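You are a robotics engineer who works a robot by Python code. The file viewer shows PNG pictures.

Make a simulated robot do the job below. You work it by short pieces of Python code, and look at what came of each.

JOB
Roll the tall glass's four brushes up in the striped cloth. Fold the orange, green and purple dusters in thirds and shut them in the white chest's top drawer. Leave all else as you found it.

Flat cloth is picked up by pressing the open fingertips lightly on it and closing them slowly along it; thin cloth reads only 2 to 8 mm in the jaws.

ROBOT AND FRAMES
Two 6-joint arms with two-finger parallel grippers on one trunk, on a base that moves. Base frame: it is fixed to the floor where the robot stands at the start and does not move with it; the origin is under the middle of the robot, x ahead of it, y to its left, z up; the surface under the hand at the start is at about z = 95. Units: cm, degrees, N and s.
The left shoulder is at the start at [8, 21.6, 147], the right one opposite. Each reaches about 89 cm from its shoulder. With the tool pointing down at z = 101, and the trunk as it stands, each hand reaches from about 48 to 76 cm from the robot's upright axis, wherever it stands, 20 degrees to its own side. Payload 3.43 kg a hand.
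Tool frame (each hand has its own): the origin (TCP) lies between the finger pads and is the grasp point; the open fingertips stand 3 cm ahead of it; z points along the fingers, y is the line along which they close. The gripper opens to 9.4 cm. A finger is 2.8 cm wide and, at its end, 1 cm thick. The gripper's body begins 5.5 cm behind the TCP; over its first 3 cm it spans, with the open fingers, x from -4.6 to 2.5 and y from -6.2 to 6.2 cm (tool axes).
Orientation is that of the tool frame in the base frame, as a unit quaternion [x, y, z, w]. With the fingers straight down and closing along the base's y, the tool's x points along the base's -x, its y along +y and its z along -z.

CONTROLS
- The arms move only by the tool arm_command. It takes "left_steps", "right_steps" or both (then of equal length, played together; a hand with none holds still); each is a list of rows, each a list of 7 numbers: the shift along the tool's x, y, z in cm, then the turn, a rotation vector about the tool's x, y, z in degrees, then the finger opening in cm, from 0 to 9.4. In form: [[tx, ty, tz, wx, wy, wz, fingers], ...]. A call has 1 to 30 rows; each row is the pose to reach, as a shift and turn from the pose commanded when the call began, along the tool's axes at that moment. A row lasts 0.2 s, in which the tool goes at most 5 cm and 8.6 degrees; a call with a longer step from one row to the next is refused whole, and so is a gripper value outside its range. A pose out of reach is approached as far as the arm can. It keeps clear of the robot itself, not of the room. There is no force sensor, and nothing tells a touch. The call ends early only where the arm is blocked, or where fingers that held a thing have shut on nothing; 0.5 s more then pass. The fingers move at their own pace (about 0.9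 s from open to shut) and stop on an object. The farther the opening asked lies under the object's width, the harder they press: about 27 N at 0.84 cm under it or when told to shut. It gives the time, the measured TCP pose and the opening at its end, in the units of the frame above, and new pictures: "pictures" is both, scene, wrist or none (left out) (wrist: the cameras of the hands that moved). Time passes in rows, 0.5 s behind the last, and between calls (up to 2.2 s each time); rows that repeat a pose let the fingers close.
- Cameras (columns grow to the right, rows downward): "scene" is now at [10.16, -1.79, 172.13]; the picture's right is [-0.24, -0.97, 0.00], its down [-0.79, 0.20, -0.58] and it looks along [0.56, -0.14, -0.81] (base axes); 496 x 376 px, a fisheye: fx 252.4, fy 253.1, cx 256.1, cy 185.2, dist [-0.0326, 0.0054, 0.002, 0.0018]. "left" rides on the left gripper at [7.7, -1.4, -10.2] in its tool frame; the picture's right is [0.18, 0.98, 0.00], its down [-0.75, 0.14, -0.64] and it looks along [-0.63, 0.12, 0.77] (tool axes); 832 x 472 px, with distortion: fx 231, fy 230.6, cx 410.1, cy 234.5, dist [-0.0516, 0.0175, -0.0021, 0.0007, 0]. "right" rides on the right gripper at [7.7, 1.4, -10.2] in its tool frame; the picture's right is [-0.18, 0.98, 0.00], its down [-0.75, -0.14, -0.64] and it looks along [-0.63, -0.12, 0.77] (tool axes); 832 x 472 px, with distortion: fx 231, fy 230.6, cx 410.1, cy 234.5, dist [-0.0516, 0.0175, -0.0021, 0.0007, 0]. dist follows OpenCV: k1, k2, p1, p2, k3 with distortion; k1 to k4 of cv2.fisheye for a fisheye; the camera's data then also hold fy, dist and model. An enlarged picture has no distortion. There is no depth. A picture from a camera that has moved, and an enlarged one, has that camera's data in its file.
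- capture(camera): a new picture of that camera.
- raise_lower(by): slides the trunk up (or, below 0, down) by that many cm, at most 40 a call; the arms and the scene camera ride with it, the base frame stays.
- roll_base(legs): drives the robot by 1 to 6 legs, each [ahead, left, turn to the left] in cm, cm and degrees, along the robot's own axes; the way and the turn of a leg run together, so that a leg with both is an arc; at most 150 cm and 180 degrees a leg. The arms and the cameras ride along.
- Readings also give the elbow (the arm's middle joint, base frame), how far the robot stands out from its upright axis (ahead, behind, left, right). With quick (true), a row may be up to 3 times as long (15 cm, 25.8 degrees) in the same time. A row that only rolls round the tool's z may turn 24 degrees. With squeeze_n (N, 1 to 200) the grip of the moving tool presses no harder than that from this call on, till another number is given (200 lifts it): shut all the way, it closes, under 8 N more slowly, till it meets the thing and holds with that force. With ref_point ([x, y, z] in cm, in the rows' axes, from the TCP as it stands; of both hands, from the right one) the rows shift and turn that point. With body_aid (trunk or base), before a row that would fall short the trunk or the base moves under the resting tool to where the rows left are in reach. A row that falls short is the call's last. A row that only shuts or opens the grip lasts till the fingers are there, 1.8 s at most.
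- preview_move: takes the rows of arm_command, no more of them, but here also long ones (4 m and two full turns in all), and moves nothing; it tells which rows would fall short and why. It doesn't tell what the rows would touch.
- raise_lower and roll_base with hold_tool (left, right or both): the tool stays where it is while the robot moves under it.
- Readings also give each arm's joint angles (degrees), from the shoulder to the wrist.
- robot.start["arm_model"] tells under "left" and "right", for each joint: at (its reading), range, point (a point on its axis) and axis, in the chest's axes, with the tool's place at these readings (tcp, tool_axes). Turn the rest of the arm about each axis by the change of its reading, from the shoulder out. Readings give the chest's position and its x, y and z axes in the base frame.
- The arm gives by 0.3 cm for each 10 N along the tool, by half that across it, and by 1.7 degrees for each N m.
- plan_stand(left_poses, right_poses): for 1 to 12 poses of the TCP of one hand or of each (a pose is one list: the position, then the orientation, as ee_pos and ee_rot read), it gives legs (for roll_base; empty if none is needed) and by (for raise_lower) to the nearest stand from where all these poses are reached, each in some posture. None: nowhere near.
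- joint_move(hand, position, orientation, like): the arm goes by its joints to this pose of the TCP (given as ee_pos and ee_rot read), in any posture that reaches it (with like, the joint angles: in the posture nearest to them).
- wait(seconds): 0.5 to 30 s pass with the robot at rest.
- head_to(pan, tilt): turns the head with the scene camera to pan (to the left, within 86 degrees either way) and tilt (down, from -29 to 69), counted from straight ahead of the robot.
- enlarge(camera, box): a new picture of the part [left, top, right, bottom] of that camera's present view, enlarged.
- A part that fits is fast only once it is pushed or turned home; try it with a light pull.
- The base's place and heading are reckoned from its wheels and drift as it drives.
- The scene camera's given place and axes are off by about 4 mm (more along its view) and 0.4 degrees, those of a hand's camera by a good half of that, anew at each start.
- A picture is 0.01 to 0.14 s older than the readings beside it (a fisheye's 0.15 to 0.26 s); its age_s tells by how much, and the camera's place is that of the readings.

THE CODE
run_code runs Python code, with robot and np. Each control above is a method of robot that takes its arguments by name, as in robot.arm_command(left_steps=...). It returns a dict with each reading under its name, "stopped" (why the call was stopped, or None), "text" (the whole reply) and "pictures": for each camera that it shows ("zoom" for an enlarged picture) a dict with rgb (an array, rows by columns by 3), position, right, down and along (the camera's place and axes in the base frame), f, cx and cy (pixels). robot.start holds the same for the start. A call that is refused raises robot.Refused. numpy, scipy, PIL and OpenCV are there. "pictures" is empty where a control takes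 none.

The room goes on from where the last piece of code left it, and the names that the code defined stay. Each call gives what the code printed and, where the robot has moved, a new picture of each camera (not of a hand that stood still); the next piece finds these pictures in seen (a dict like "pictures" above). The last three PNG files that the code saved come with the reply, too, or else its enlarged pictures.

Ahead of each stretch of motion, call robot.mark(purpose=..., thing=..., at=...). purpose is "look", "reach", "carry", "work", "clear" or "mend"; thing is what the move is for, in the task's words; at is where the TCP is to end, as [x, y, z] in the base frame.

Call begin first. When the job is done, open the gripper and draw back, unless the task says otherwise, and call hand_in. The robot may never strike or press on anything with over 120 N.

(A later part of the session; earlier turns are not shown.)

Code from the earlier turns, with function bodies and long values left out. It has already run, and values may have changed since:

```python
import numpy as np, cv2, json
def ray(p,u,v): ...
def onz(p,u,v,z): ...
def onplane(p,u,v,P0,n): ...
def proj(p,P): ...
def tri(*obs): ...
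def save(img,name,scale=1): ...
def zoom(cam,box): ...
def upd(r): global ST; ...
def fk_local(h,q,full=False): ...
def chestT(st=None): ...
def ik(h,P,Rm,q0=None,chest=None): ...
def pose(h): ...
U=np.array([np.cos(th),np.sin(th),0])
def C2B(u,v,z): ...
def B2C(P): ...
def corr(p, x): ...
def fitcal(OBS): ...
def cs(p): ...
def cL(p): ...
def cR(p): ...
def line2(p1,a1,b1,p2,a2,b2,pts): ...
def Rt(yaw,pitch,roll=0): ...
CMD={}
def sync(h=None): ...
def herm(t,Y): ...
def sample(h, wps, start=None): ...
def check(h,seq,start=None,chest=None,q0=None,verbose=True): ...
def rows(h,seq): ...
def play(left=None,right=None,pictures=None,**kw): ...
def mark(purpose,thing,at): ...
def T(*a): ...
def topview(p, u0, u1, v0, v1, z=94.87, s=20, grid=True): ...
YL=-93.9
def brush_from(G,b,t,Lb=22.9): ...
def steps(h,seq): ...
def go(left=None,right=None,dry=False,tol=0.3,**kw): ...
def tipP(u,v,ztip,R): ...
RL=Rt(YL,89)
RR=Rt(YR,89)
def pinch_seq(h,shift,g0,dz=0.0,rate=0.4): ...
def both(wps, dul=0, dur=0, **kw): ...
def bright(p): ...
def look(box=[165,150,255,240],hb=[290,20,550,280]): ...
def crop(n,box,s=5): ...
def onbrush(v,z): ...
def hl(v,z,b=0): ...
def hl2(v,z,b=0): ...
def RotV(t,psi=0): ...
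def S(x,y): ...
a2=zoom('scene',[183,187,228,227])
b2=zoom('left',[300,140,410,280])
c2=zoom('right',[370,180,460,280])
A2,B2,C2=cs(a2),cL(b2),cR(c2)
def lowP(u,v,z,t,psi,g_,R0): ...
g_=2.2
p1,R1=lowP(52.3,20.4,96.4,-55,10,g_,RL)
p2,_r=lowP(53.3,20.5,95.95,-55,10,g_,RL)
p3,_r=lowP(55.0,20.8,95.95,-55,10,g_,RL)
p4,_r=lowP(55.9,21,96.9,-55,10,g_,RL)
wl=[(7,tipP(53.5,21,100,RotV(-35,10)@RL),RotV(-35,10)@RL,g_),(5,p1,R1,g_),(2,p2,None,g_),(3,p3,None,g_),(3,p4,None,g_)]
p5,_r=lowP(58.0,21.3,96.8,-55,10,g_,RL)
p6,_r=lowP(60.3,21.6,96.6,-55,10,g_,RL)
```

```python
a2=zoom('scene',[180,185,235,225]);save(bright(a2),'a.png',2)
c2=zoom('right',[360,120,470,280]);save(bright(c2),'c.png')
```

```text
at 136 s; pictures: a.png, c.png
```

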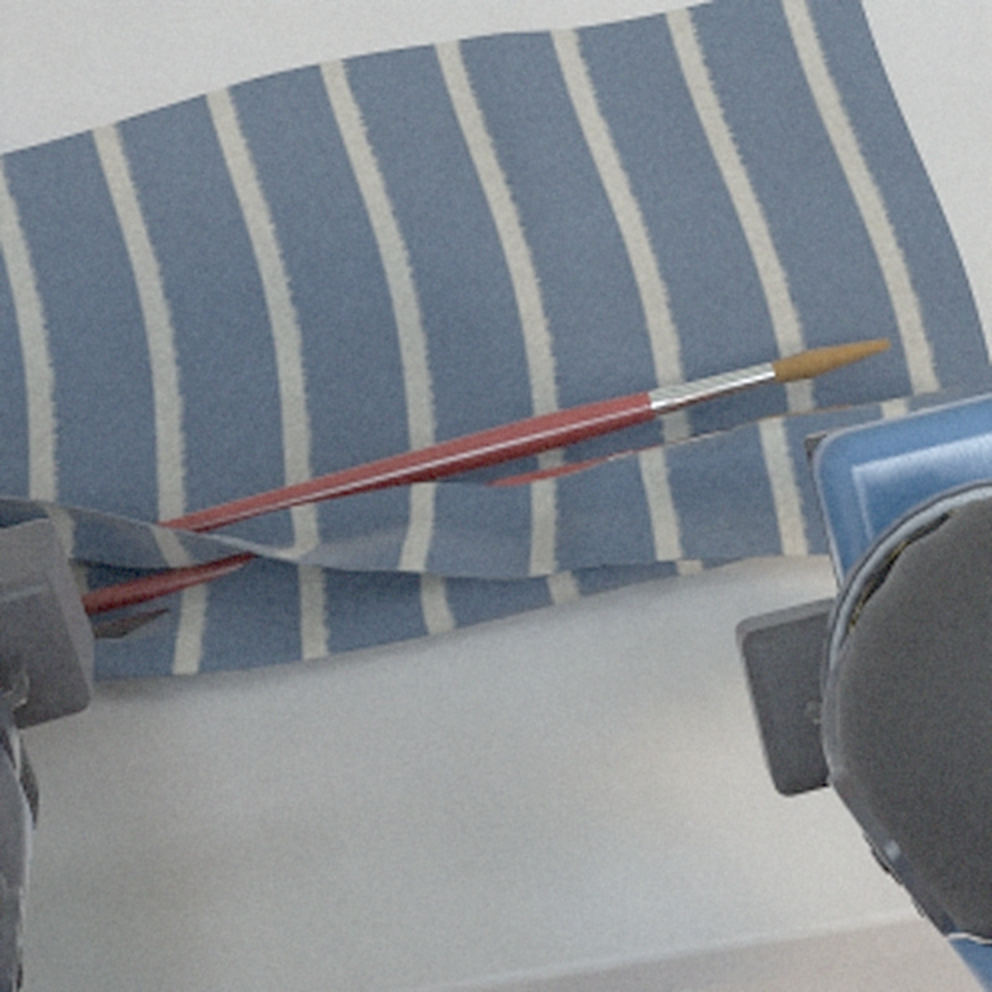

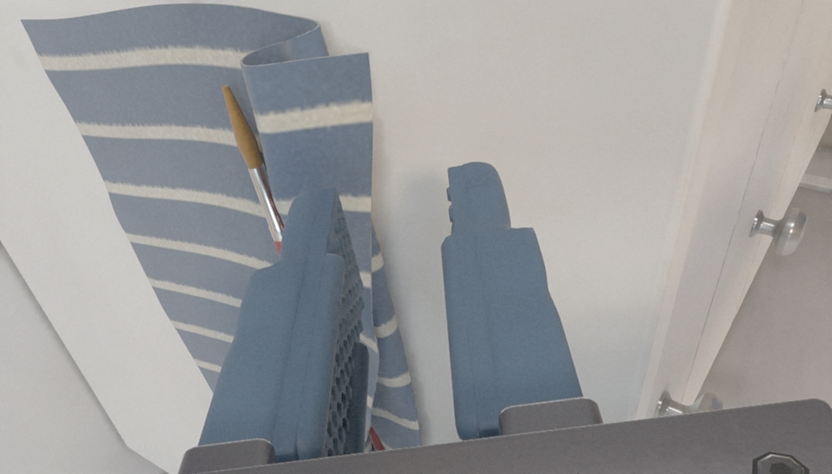

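```python
A2,C2=cs(a2),cR(c2)
for s_,c__ in [((795,555),(371,204)),((668,560),(371,280)),((543,575),(377,345)),((415,571),(370,403))]: print(T(S(*s_),(C2,*c__)))
for s_,c__ in [((690,573),(383,260)),((567,601),(397,327)),((442,632),(410,379)),((316,657),(418,425))]: print('crease',T(S(*s_),(C2,*c__)))
```

```text
(array([56.6 ,  1.38, 95.48]), [0.05, 0.05])
(array([56.73,  4.35, 95.91]), [0.04, 0.04])
(array([56.62,  7.26, 96.26]), [0.02, 0.02])
(array([56.85, 10.12, 96.95]), [0.01, 0.01])
crease (array([56.68,  3.91, 95.2 ]), [0.06, 0.06])
crease (array([56.27,  6.84, 95.43]), [0.07, 0.07])
crease (array([56.04,  9.82, 95.28]), [0.05, 0.05])
crease (array([55.89, 12.77, 95.28]), [0.03, 0.03])
at 136 s; pictures: none, as the robot has not moved
```

```python
def lp(u,v,z,R0=RR,t=-55,psi=8): return lowP(u,v,z,t,psi,g_,R0)
wr=[(7,*lp(54,8.2,97.6),g_),(3,*lp(56.3,8.8,97.0),g_),(4,*lp(59.5,9,97.1),g_),(4,*lp(61.6,6.2,97.05),g_),(6,*lp(63.2,0.5,96.9),g_)]
wl=[(10,None,None,g_),(8,*lp(62.0,21.8,96.4,RL,psi=10),g_),(6,None,None,g_)]
mark('work','striped cloth',wr[-1][1])
r=go(left=wl,right=wr)
_=look(box=[155,150,255,245],hb=[320,110,520,280])
```

```text
left at [61.53 17.4  99.03] uvz [60.2  21.54 99.03] err [0.01 0.01 0.01] rot err [ 0.16  0.13 -0.1 ] grip 2.22
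right at [61.26 -3.97 99.49] uvz [61.39  0.21 99.49] err [-0.01  0.01 -0.03] rot err [-0.15  0.03 -0.13] grip 2.26
at 142 s; pictures: scene, right, left, a.png, b.png, c.png
```

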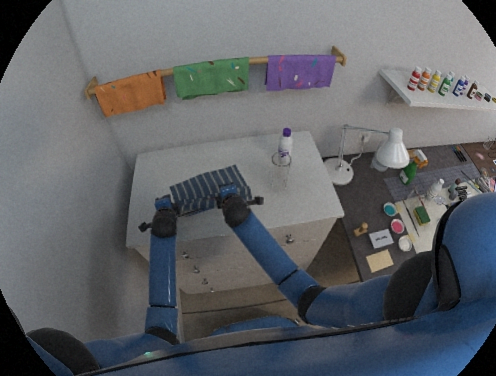

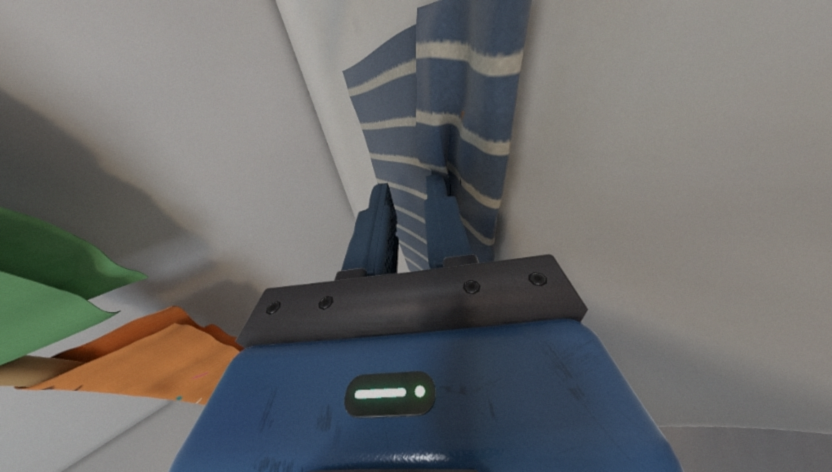

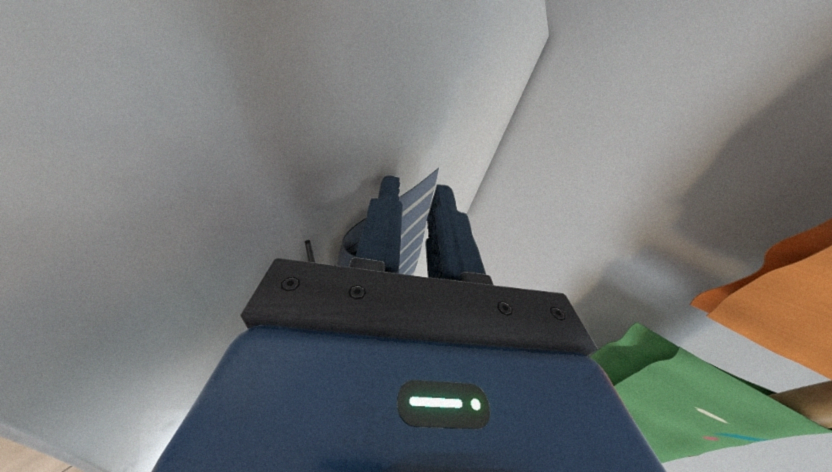

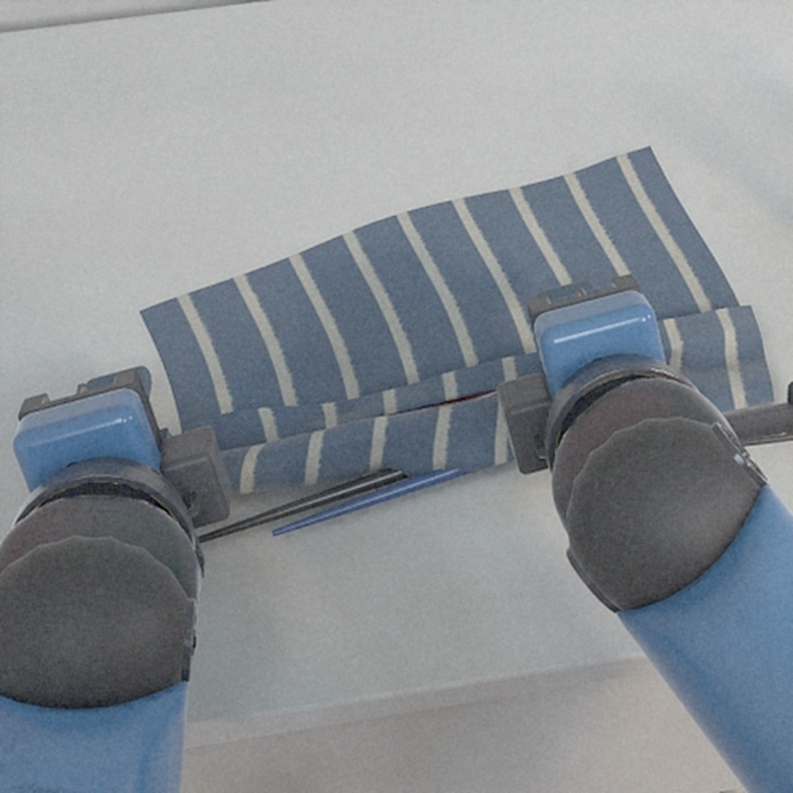

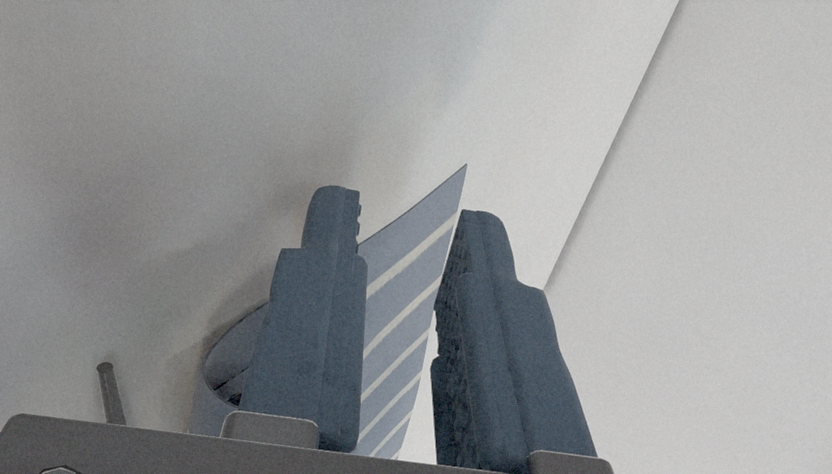

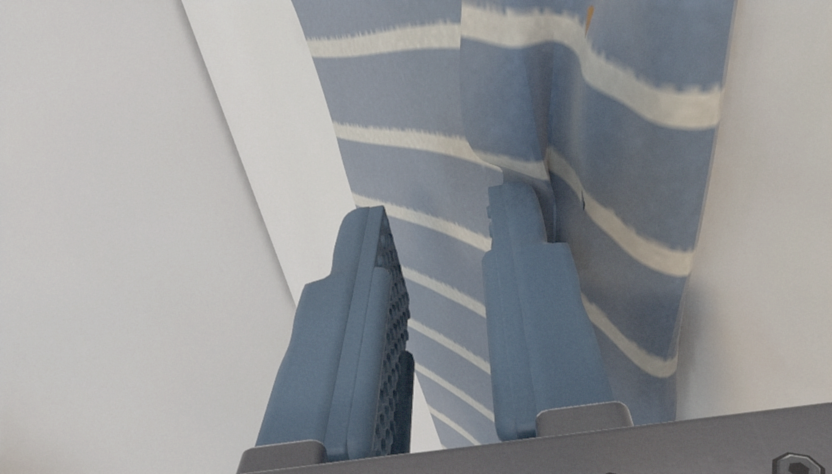

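```python
Rl3=RotV(-25,10)@RL;Rr3=RotV(-25,10)@RR
mark('mend','striped cloth',tipP(60,27,103,Rl3))
r=go(left=[(3,CMD['left'][0]+[0,0,2.5],None,g_),(7,tipP(60,27,103,Rl3),Rl3,3.5)],right=[(3,CMD['right'][0]+[0,0,2.5],None,g_),(7,tipP(60,-7,104,Rr3),Rr3,3.5)])
a=zoom('scene',[160,150,260,240]);save(topview(cs(a),50,80,-12,26,z=95.2,s=26),'b.png');save(bright(a),'a.png',2)
```

```text
left at [ 60.41  22.84 105.7 ] uvz [ 58.72  26.9  105.7 ] err [-0.02  0.07 -0.02] rot err [-0.11  0.1  -0.01] grip 3.51
right at [ 58.07 -11.21 106.7 ] uvz [ 58.7   -7.23 106.7 ] err [-0.06  0.04 -0.02] rot err [-0.26 -0.02 -0.07] grip 3.48
at 144 s; pictures: scene, right, left, b.png, a.png
```

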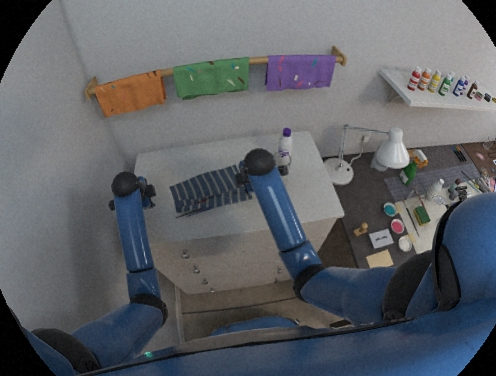

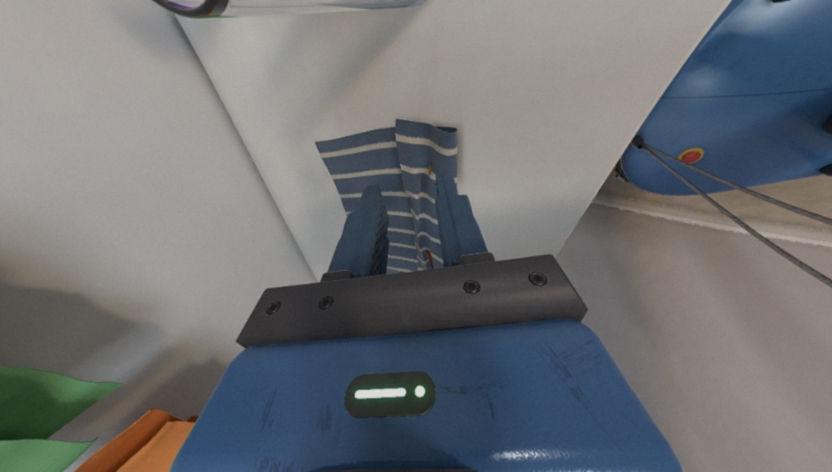

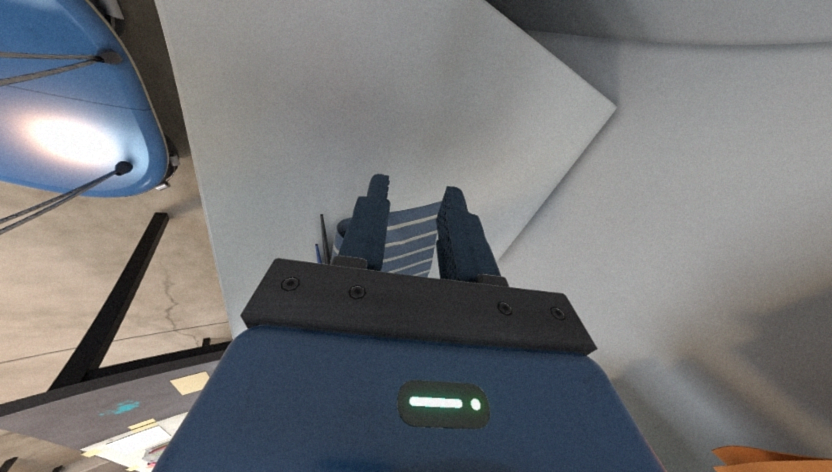

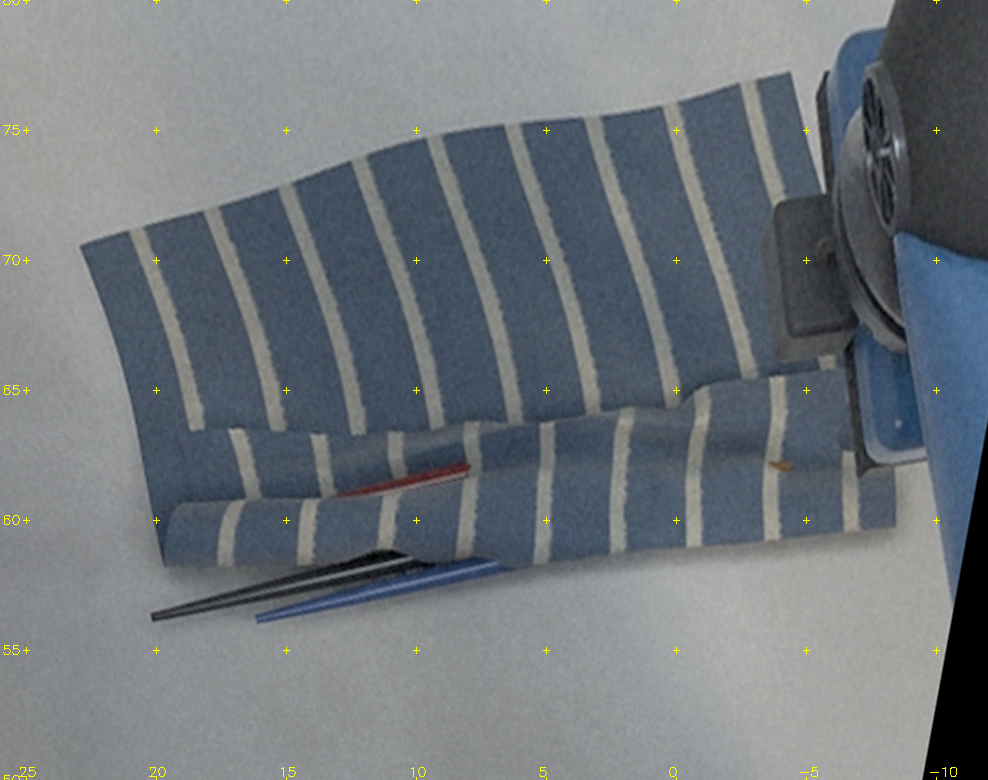

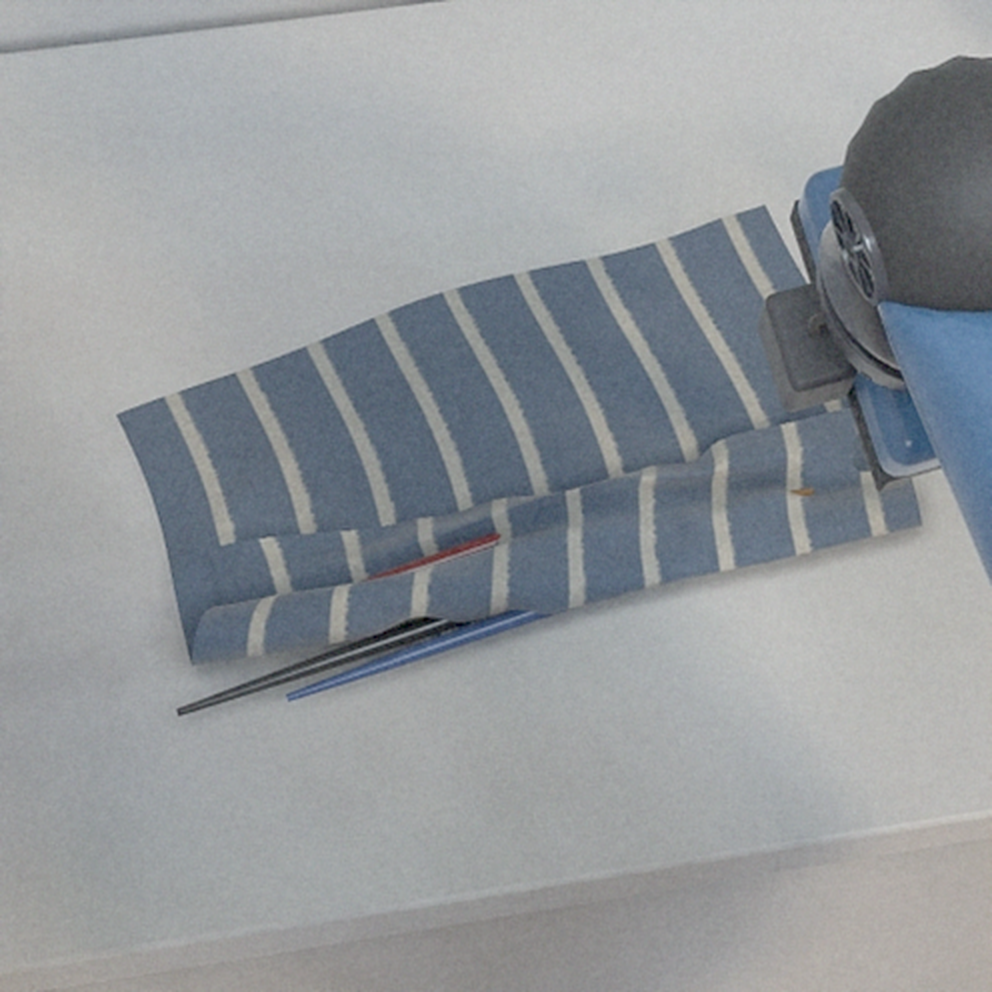

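```python
c2=zoom('right',[360,100,480,220]);save(bright(c2),'c.png')
b2=zoom('left',[300,180,420,280]);save(bright(b2),'b.png')
a2=zoom('scene',[215,165,265,215]);save(bright(a2),'a.png',2)
```

```text
at 144 s; pictures: c.png, b.png, a.png
```

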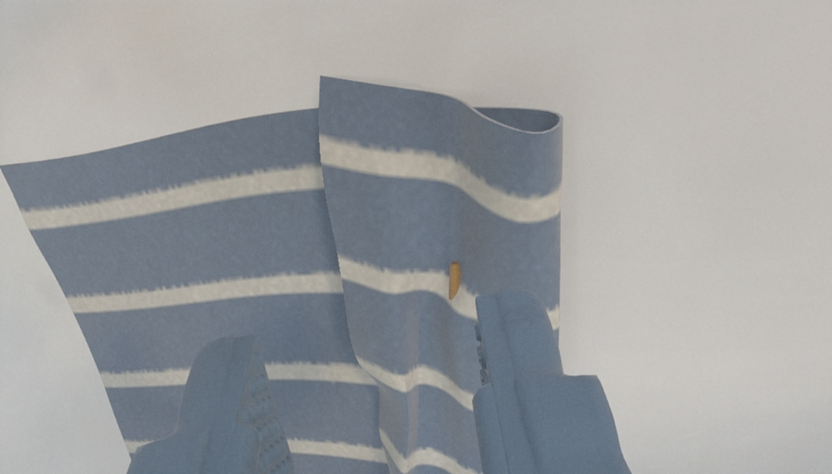

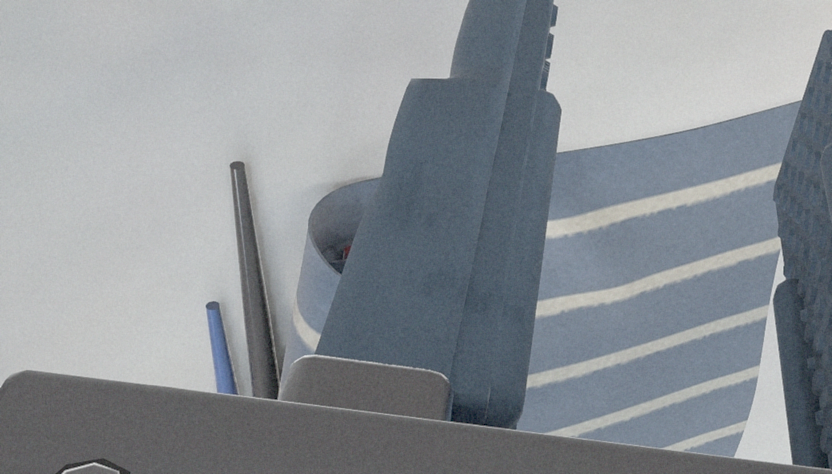

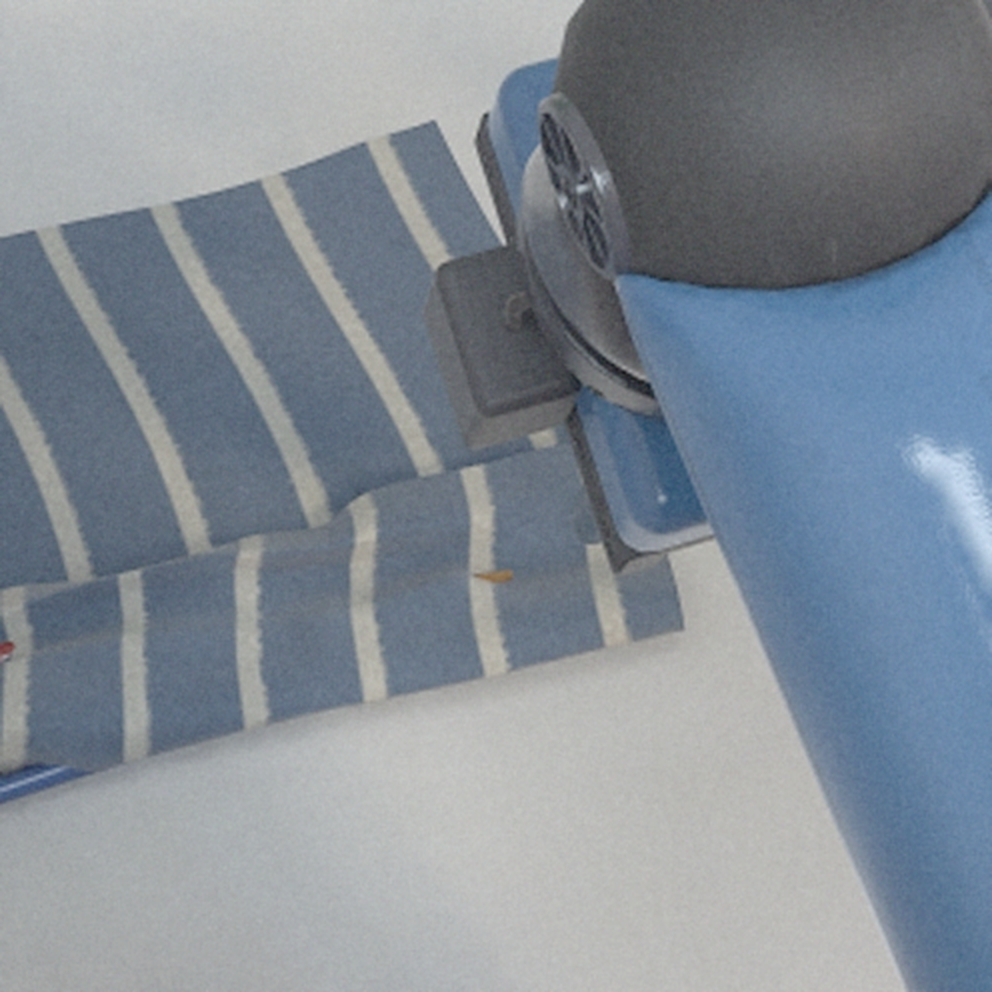

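```python
A2,C2=cs(a2),cR(c2)
for s_,c__ in [((474,467),(341,267)),((362,497),(360,365)),((251,537),(381,433)),((511,576),(456,263)),((683,629),(562,116)),((437,121),(1,166))]: print(T(S(*s_),(C2,*c__)))
for z in (95.1,95.5): print(z,[B2C(onz(C2,*q,z)) for q in [(321,76),(321,150),(450,97),(475,109)]])
A=cs(a);print('left flap',[B2C(onz(A,q[0]/2,q[1]/2,95.3)) for q in [(218,544),(268,538),(350,531),(205,607)]])
```

```text
(array([64.85, -3.98, 95.81]), [0.14, 0.14])
(array([64.31, -1.08, 95.97]), [0.12, 0.12])
(array([64.  ,  1.8 , 95.34]), [0.13, 0.13])
(array([61.72, -4.49, 95.37]), [0.13, 0.13])
(array([59.38, -8.48, 95.51]), [0.13, 0.13])
(array([77.37, -4.45, 94.72]), [0.15, 0.15])
95.1 [array([65.32, -8.58, 95.1 ]), array([65.46, -6.8 , 95.1 ]), array([62.01, -8.5 , 95.1 ]), array([61.4 , -8.31, 95.1 ])]
95.5 [array([65.11, -8.72, 95.5 ]), array([65.24, -6.98, 95.5 ]), array([61.87, -8.65, 95.5 ]), array([61.26, -8.46, 95.5 ])]
left flap [array([63.41, 18.73, 95.3 ]), array([63.36, 16.81, 95.3 ]), array([63.15, 13.65, 95.3 ]), array([60.59, 19.18, 95.3 ])]
at 144 s; pictures: none, as the robot has not moved
```

```python
RLa=RotV(5,0)@RL;RRa=RotV(5,3)@Rt(YL,91)
gl,gr_=2.4,2.7
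PL=tipP(62.55,17.2,95.33,RLa);PR=tipP(64.25,-6.8,95.33,RRa)
mark('mend','striped cloth',PL)
wl=[(14,tipP(61.5,21,101,RotV(-3,0)@RL),RotV(-3,0)@RL,gl),(11,PL+[0,0,2.5],RLa,gl),(4,PL,None,gl)]
wr=[(11,tipP(58,-4.5,103,Rt(5,85)),Rt(5,85),gr_),(14,PR+[0,0,2.5],RRa,gr_),(4,PR,None,gr_)]
go(left=wl,right=wr,dry=True)
r=go(left=wl,right=wr)
_=look(box=[160,150,260,240],hb=[320,110,520,280])
```

```text
left n 40 step 0.6 cm 1.7 deg, ik err 0.00, joint step 2 
   qmin [  -8.   16.    0.   50.   -1. -105.  -89.] qmax [  1.  41.   0. 100.   1. -92. -85.] end [ -8.  41.   0.  50.   1. -96. -85.] 
   elbow end [ 34.  18. 122.] min z elbow/wrist 113.0 119.0
right n 40 step 0.6 cm 8.4 deg, ik err 0.00, joint step 8 
   qmin [ -15.   15.    0.   49.   -5. -111.  -84.] qmax [-10.  41.   0. 104.   2. -95. 101.] end [-10.  41.   0.  49.   2. -95. 101.] 
   elbow end [ 34. -17. 122.] min z elbow/wrist 113.0 119.0
left at [63.86 12.97 98.31] uvz [62.83 17.28 98.31] err [ 0.02  0.03 -0.01] rot err [ 0.17 -0.17 -0.04] grip 2.29
right at [ 63.89 -11.22  98.36] uvz [64.51 -6.85 98.36] err [-0.01 -0.01  0.04] rot err [-0.07  0.2  -0.19] grip 2.66
at 153 s; pictures: scene, right, left, a.png, b.png, c.png
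```

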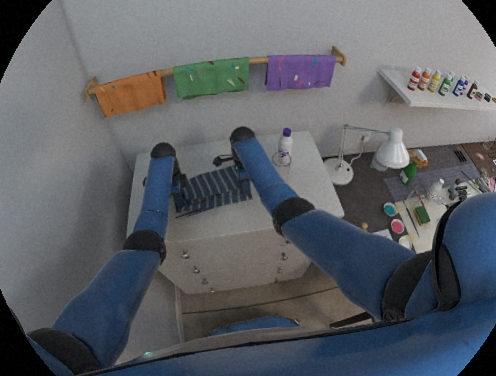

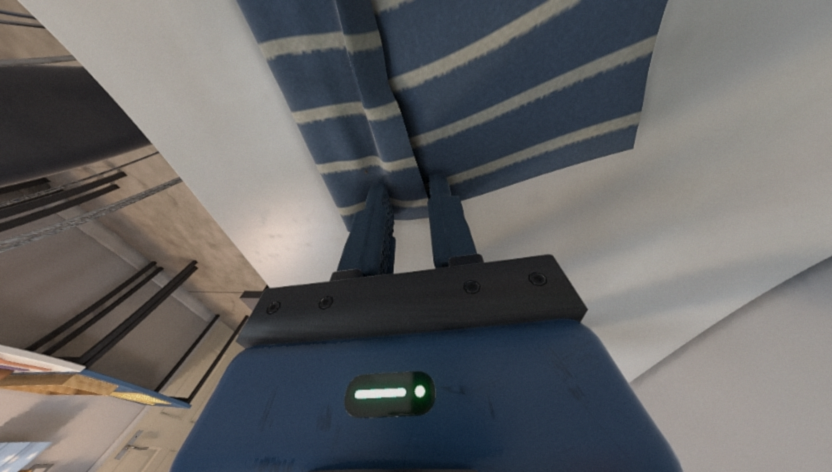

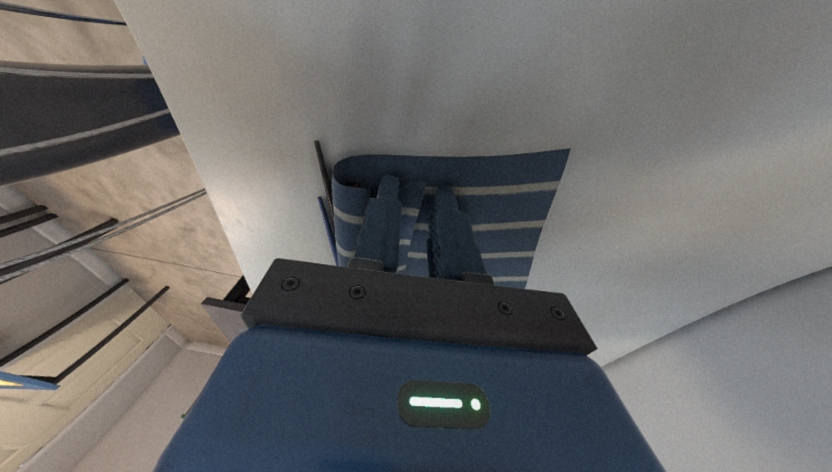

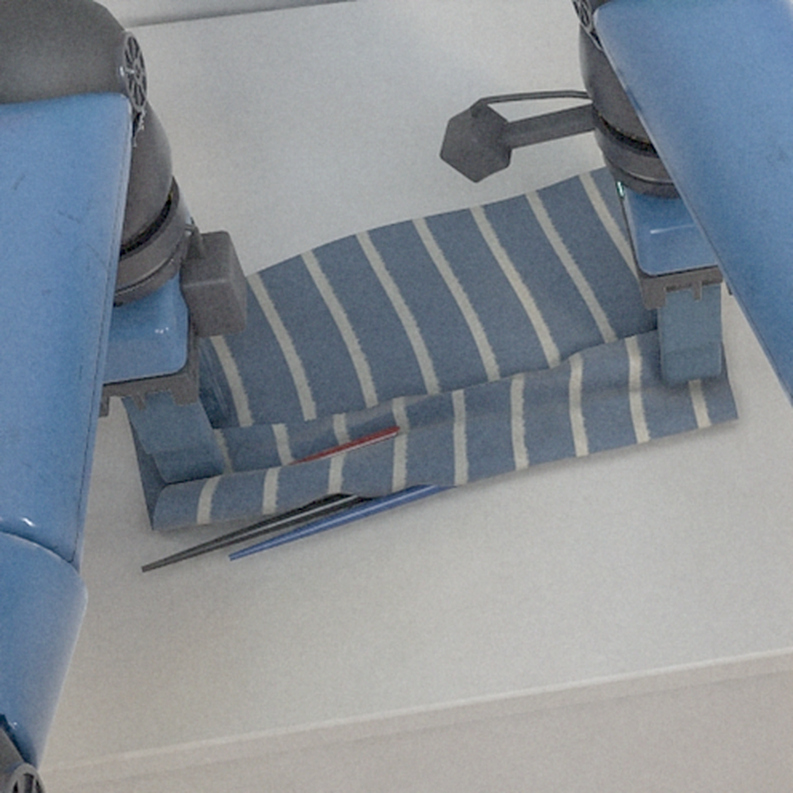

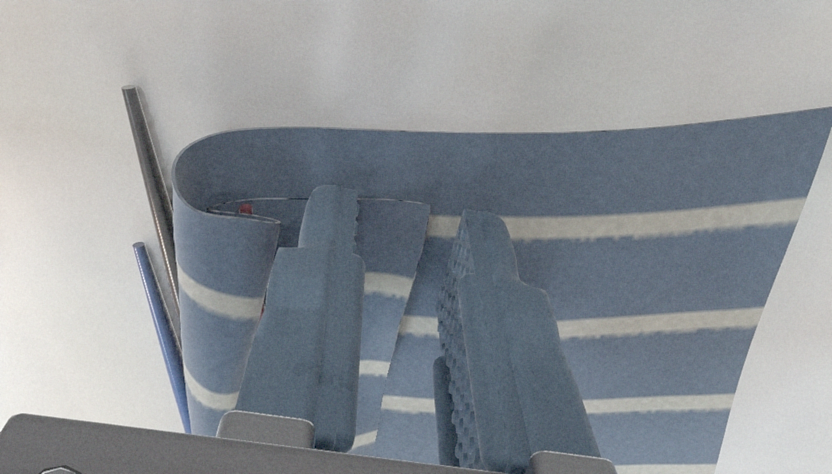

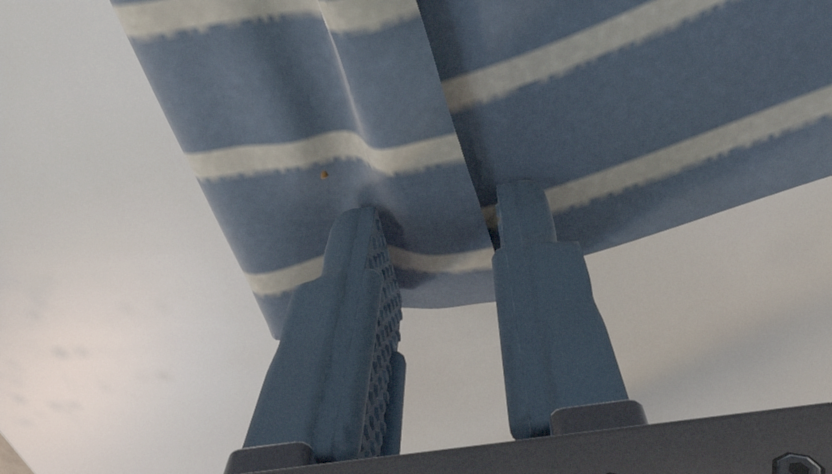

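```python
RLa=RotV(2,0)@RL;RRa=RotV(3,3)@Rt(YL,91)
CMD_save=dict(CMD)
sl=sample('left',[(2,tipP(62.55,17.2,95.22,RLa),RLa,gl)]);sr=sample('right',[(2,tipP(64.25,-6.8,95.28,RRa),RRa,gr_)])
def pinch_from(st,shift,g0,dz=0.0,rate=0.4):
    P,R,_=st;gs=list(np.arange(g0-rate,1.25,-rate))+[0.7,0,0,0];out=[]
    for i,g_ in enumerate(gs):
        gl_=gs[i-1] if i else g0
        out.append((P+shift*(g0-max(gl_,0.3))/2+[0,0,dz],R,float(g_)))
    return out
mark('mend','striped cloth',sl[-1][0])
r=play(left=sl+pinch_from(sl[-1],-0.7*U,gl),right=sr+pinch_from(sr[-1],-0.7*U,gr_))
_=look(box=[160,150,260,240],hb=[320,110,520,280])
```

```text
left at [63.02 13.04 98.27] uvz [61.99 17.3  98.27] err [0.07 0.04 0.05] rot err [ 0.04 -0.01 -0.09] grip 0.22
right at [ 62.89 -11.1   98.23] uvz [63.5  -6.8  98.23] err [-0.07  0.05 -0.05] rot err [-0.21  0.25 -0.12] grip 0.3
at 157 s; pictures: scene, right, left, a.png, b.png, c.png
```

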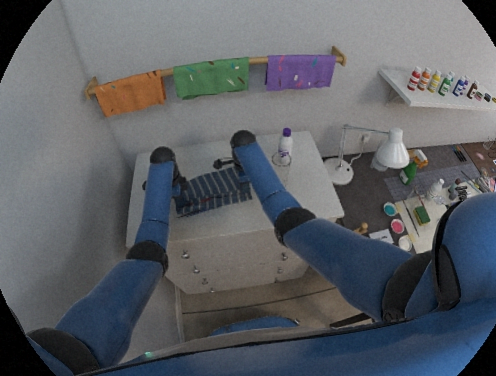

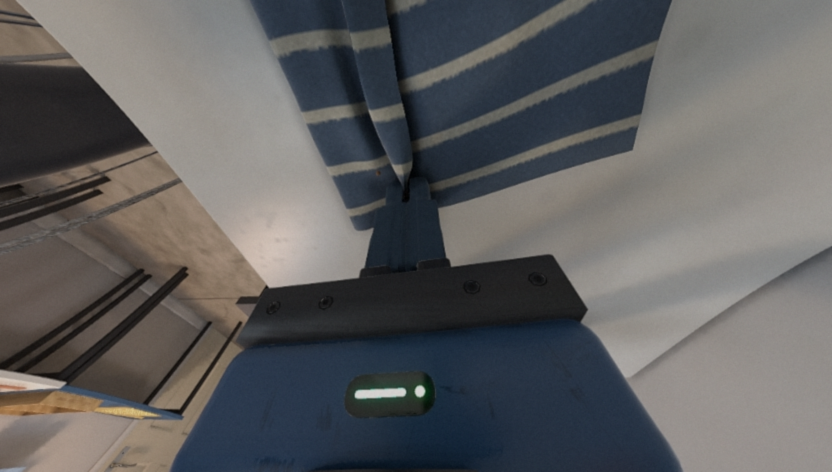

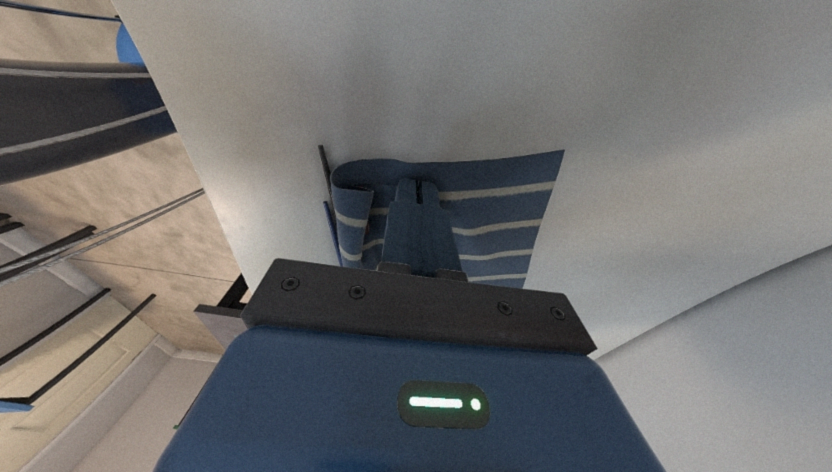

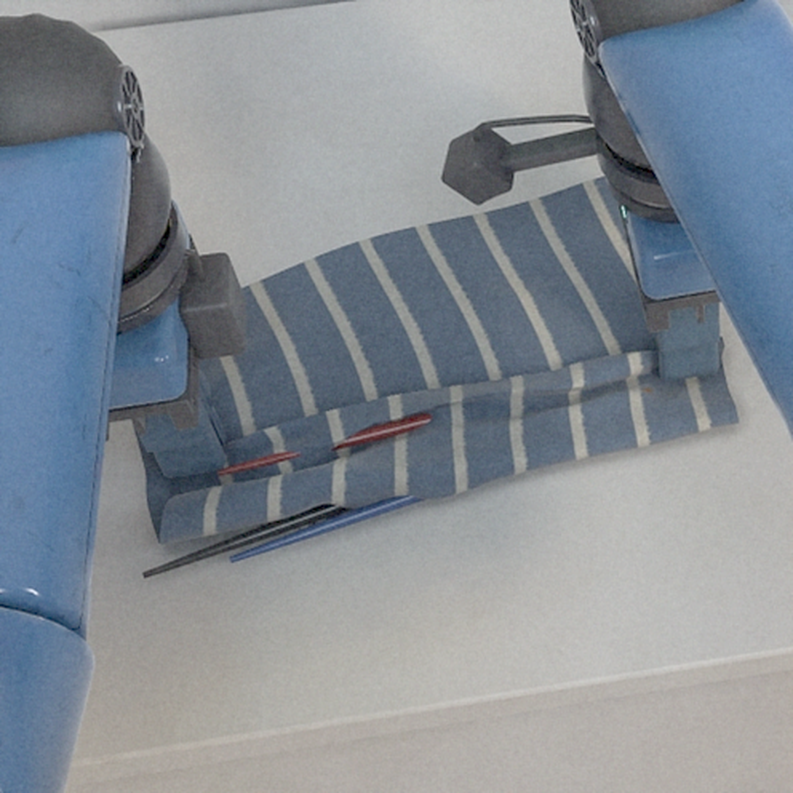

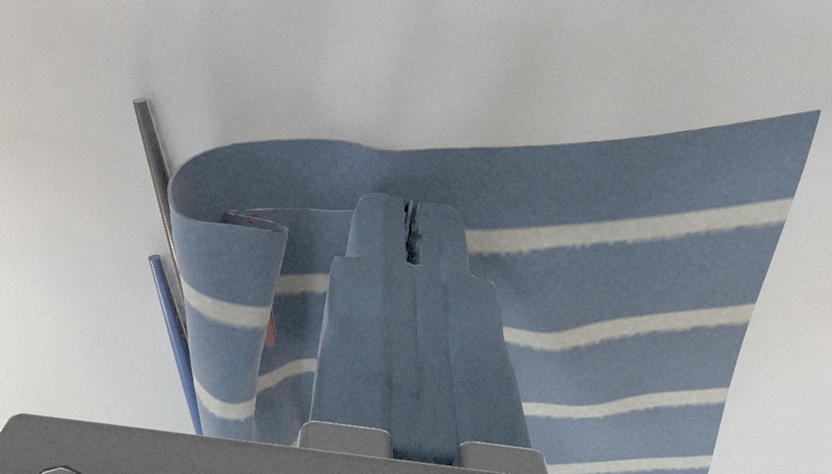

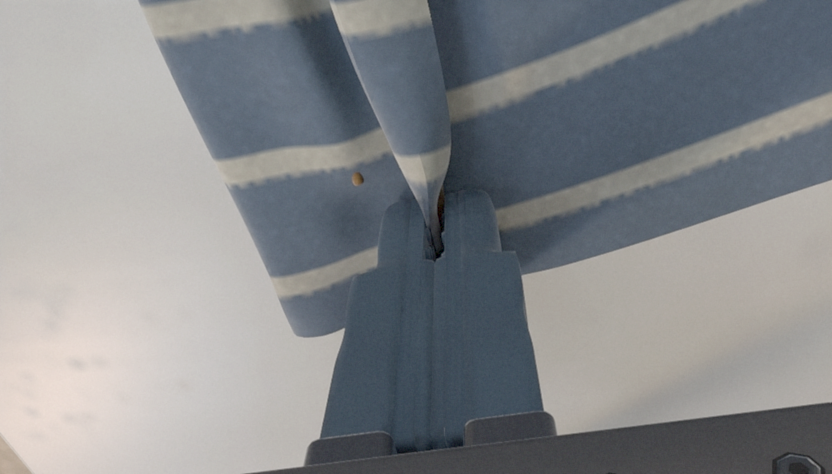

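```python
mark('mend','striped cloth',tipP(58.5,17.2,99,RLa))
r=go(left=[(4,tipP(61.3,17.2,97.5,RLa),None,0),(5,tipP(58,17.0,99.3,RLa),None,0)],right=[(4,tipP(63.0,-6.8,97.5,RRa),None,0),(5,tipP(60.2,-7.0,99,RRa),None,0)])
_=look(box=[160,150,260,240],hb=[280,0,560,280])
```

```text
left at [ 59.12  13.09 102.24] uvz [ 58.09  17.08 102.24] err [-0.01  0.03 -0.06] rot err [ 0.04 -0.01 -0.09] grip 0.18
right at [ 59.68 -11.1  101.99] uvz [ 60.3   -7.02 101.99] err [-0.06  0.03 -0.01] rot err [-0.21  0.25  0.04] grip 0.3
at 159 s; pictures: scene, right, left, a.png, b.png, c.png
```

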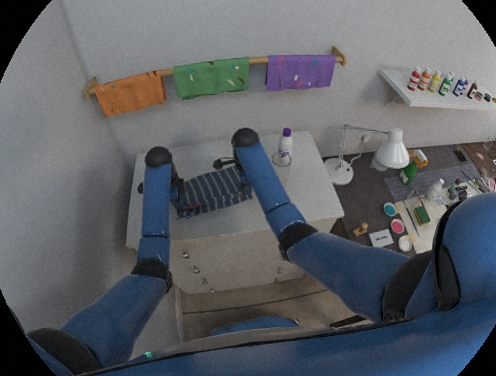

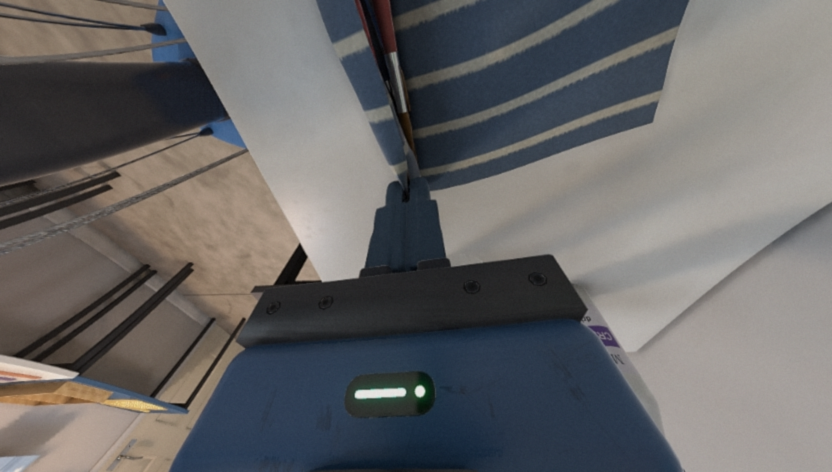

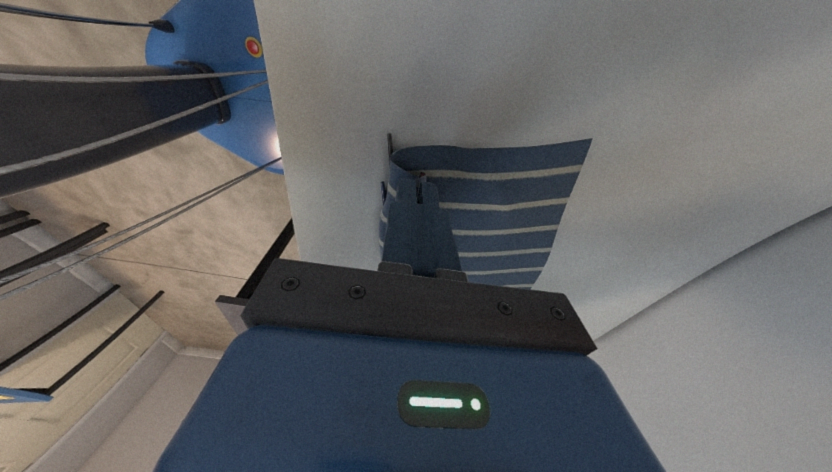

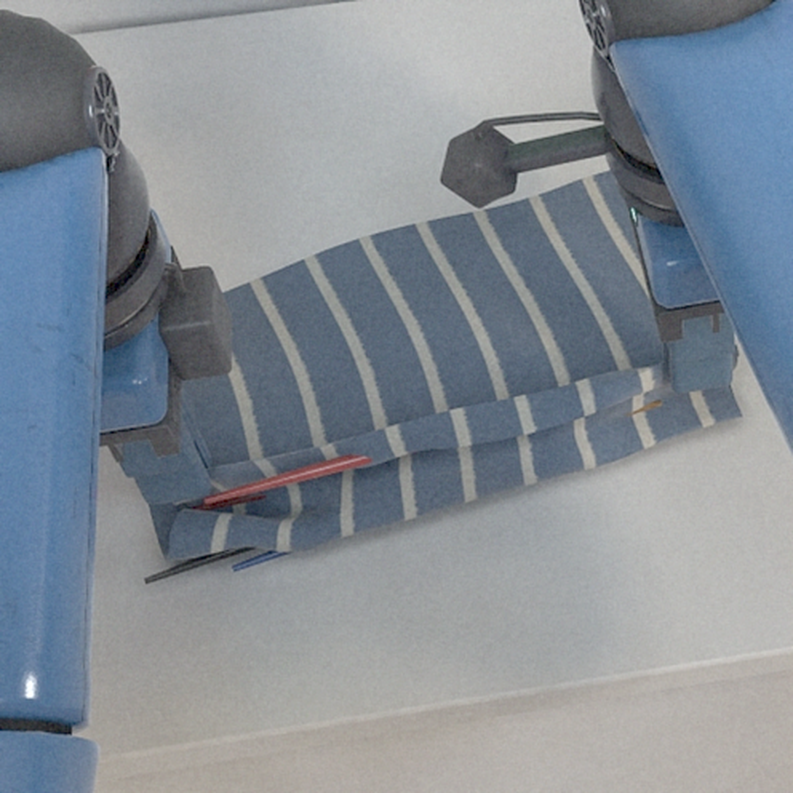

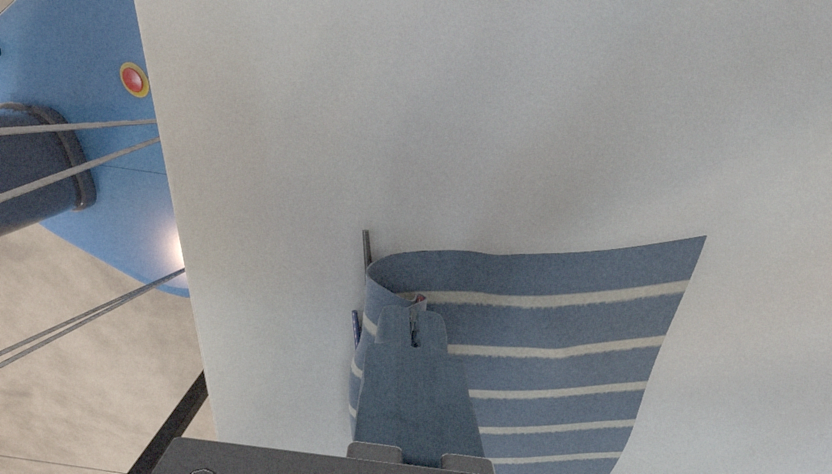

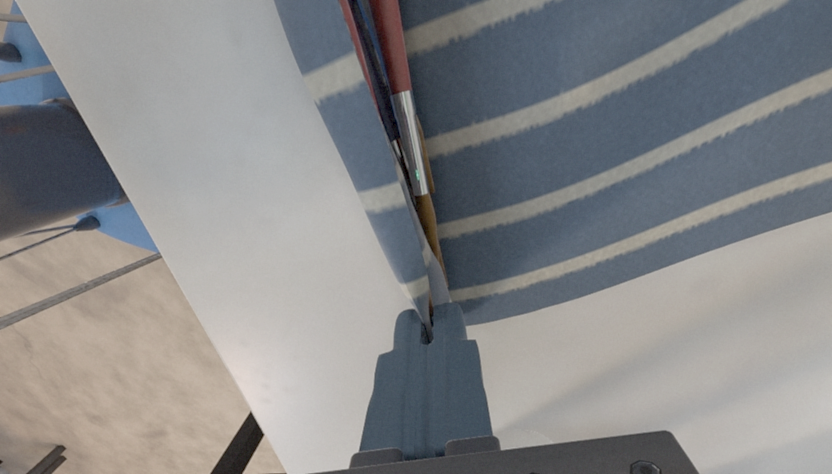

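```python
RLb=RotV(-8,6)@RL;RRb=RotV(-8,8)@Rt(YL,91)
mark('mend','striped cloth',tipP(53,15.9,97.5,RLb))
r=go(left=[(8,tipP(53.2,15.8,98.0,RLb),RLb,0),(3,None,None,0)],right=[(8,tipP(56.3,-8.0,96.6,RRb),RRb,0),(1,None,None,1.6),(2,None,None,1.6)])
_=look(box=[160,160,260,250],hb=[280,0,560,280])
```

```text
left at [ 53.71  12.26 100.99] uvz [ 52.75  15.88 100.99] err [-0.02  0.08  0.02] rot err [ 0.05 -0.1  -0.08] grip 0.18
right at [ 55.2  -11.86  99.56] uvz [55.88 -8.08 99.56] err [-0.01  0.03 -0.01] rot err [-0.08  0.25  0.05] grip 1.59
at 161 s; pictures: scene, right, left, a.png, b.png, c.png
```

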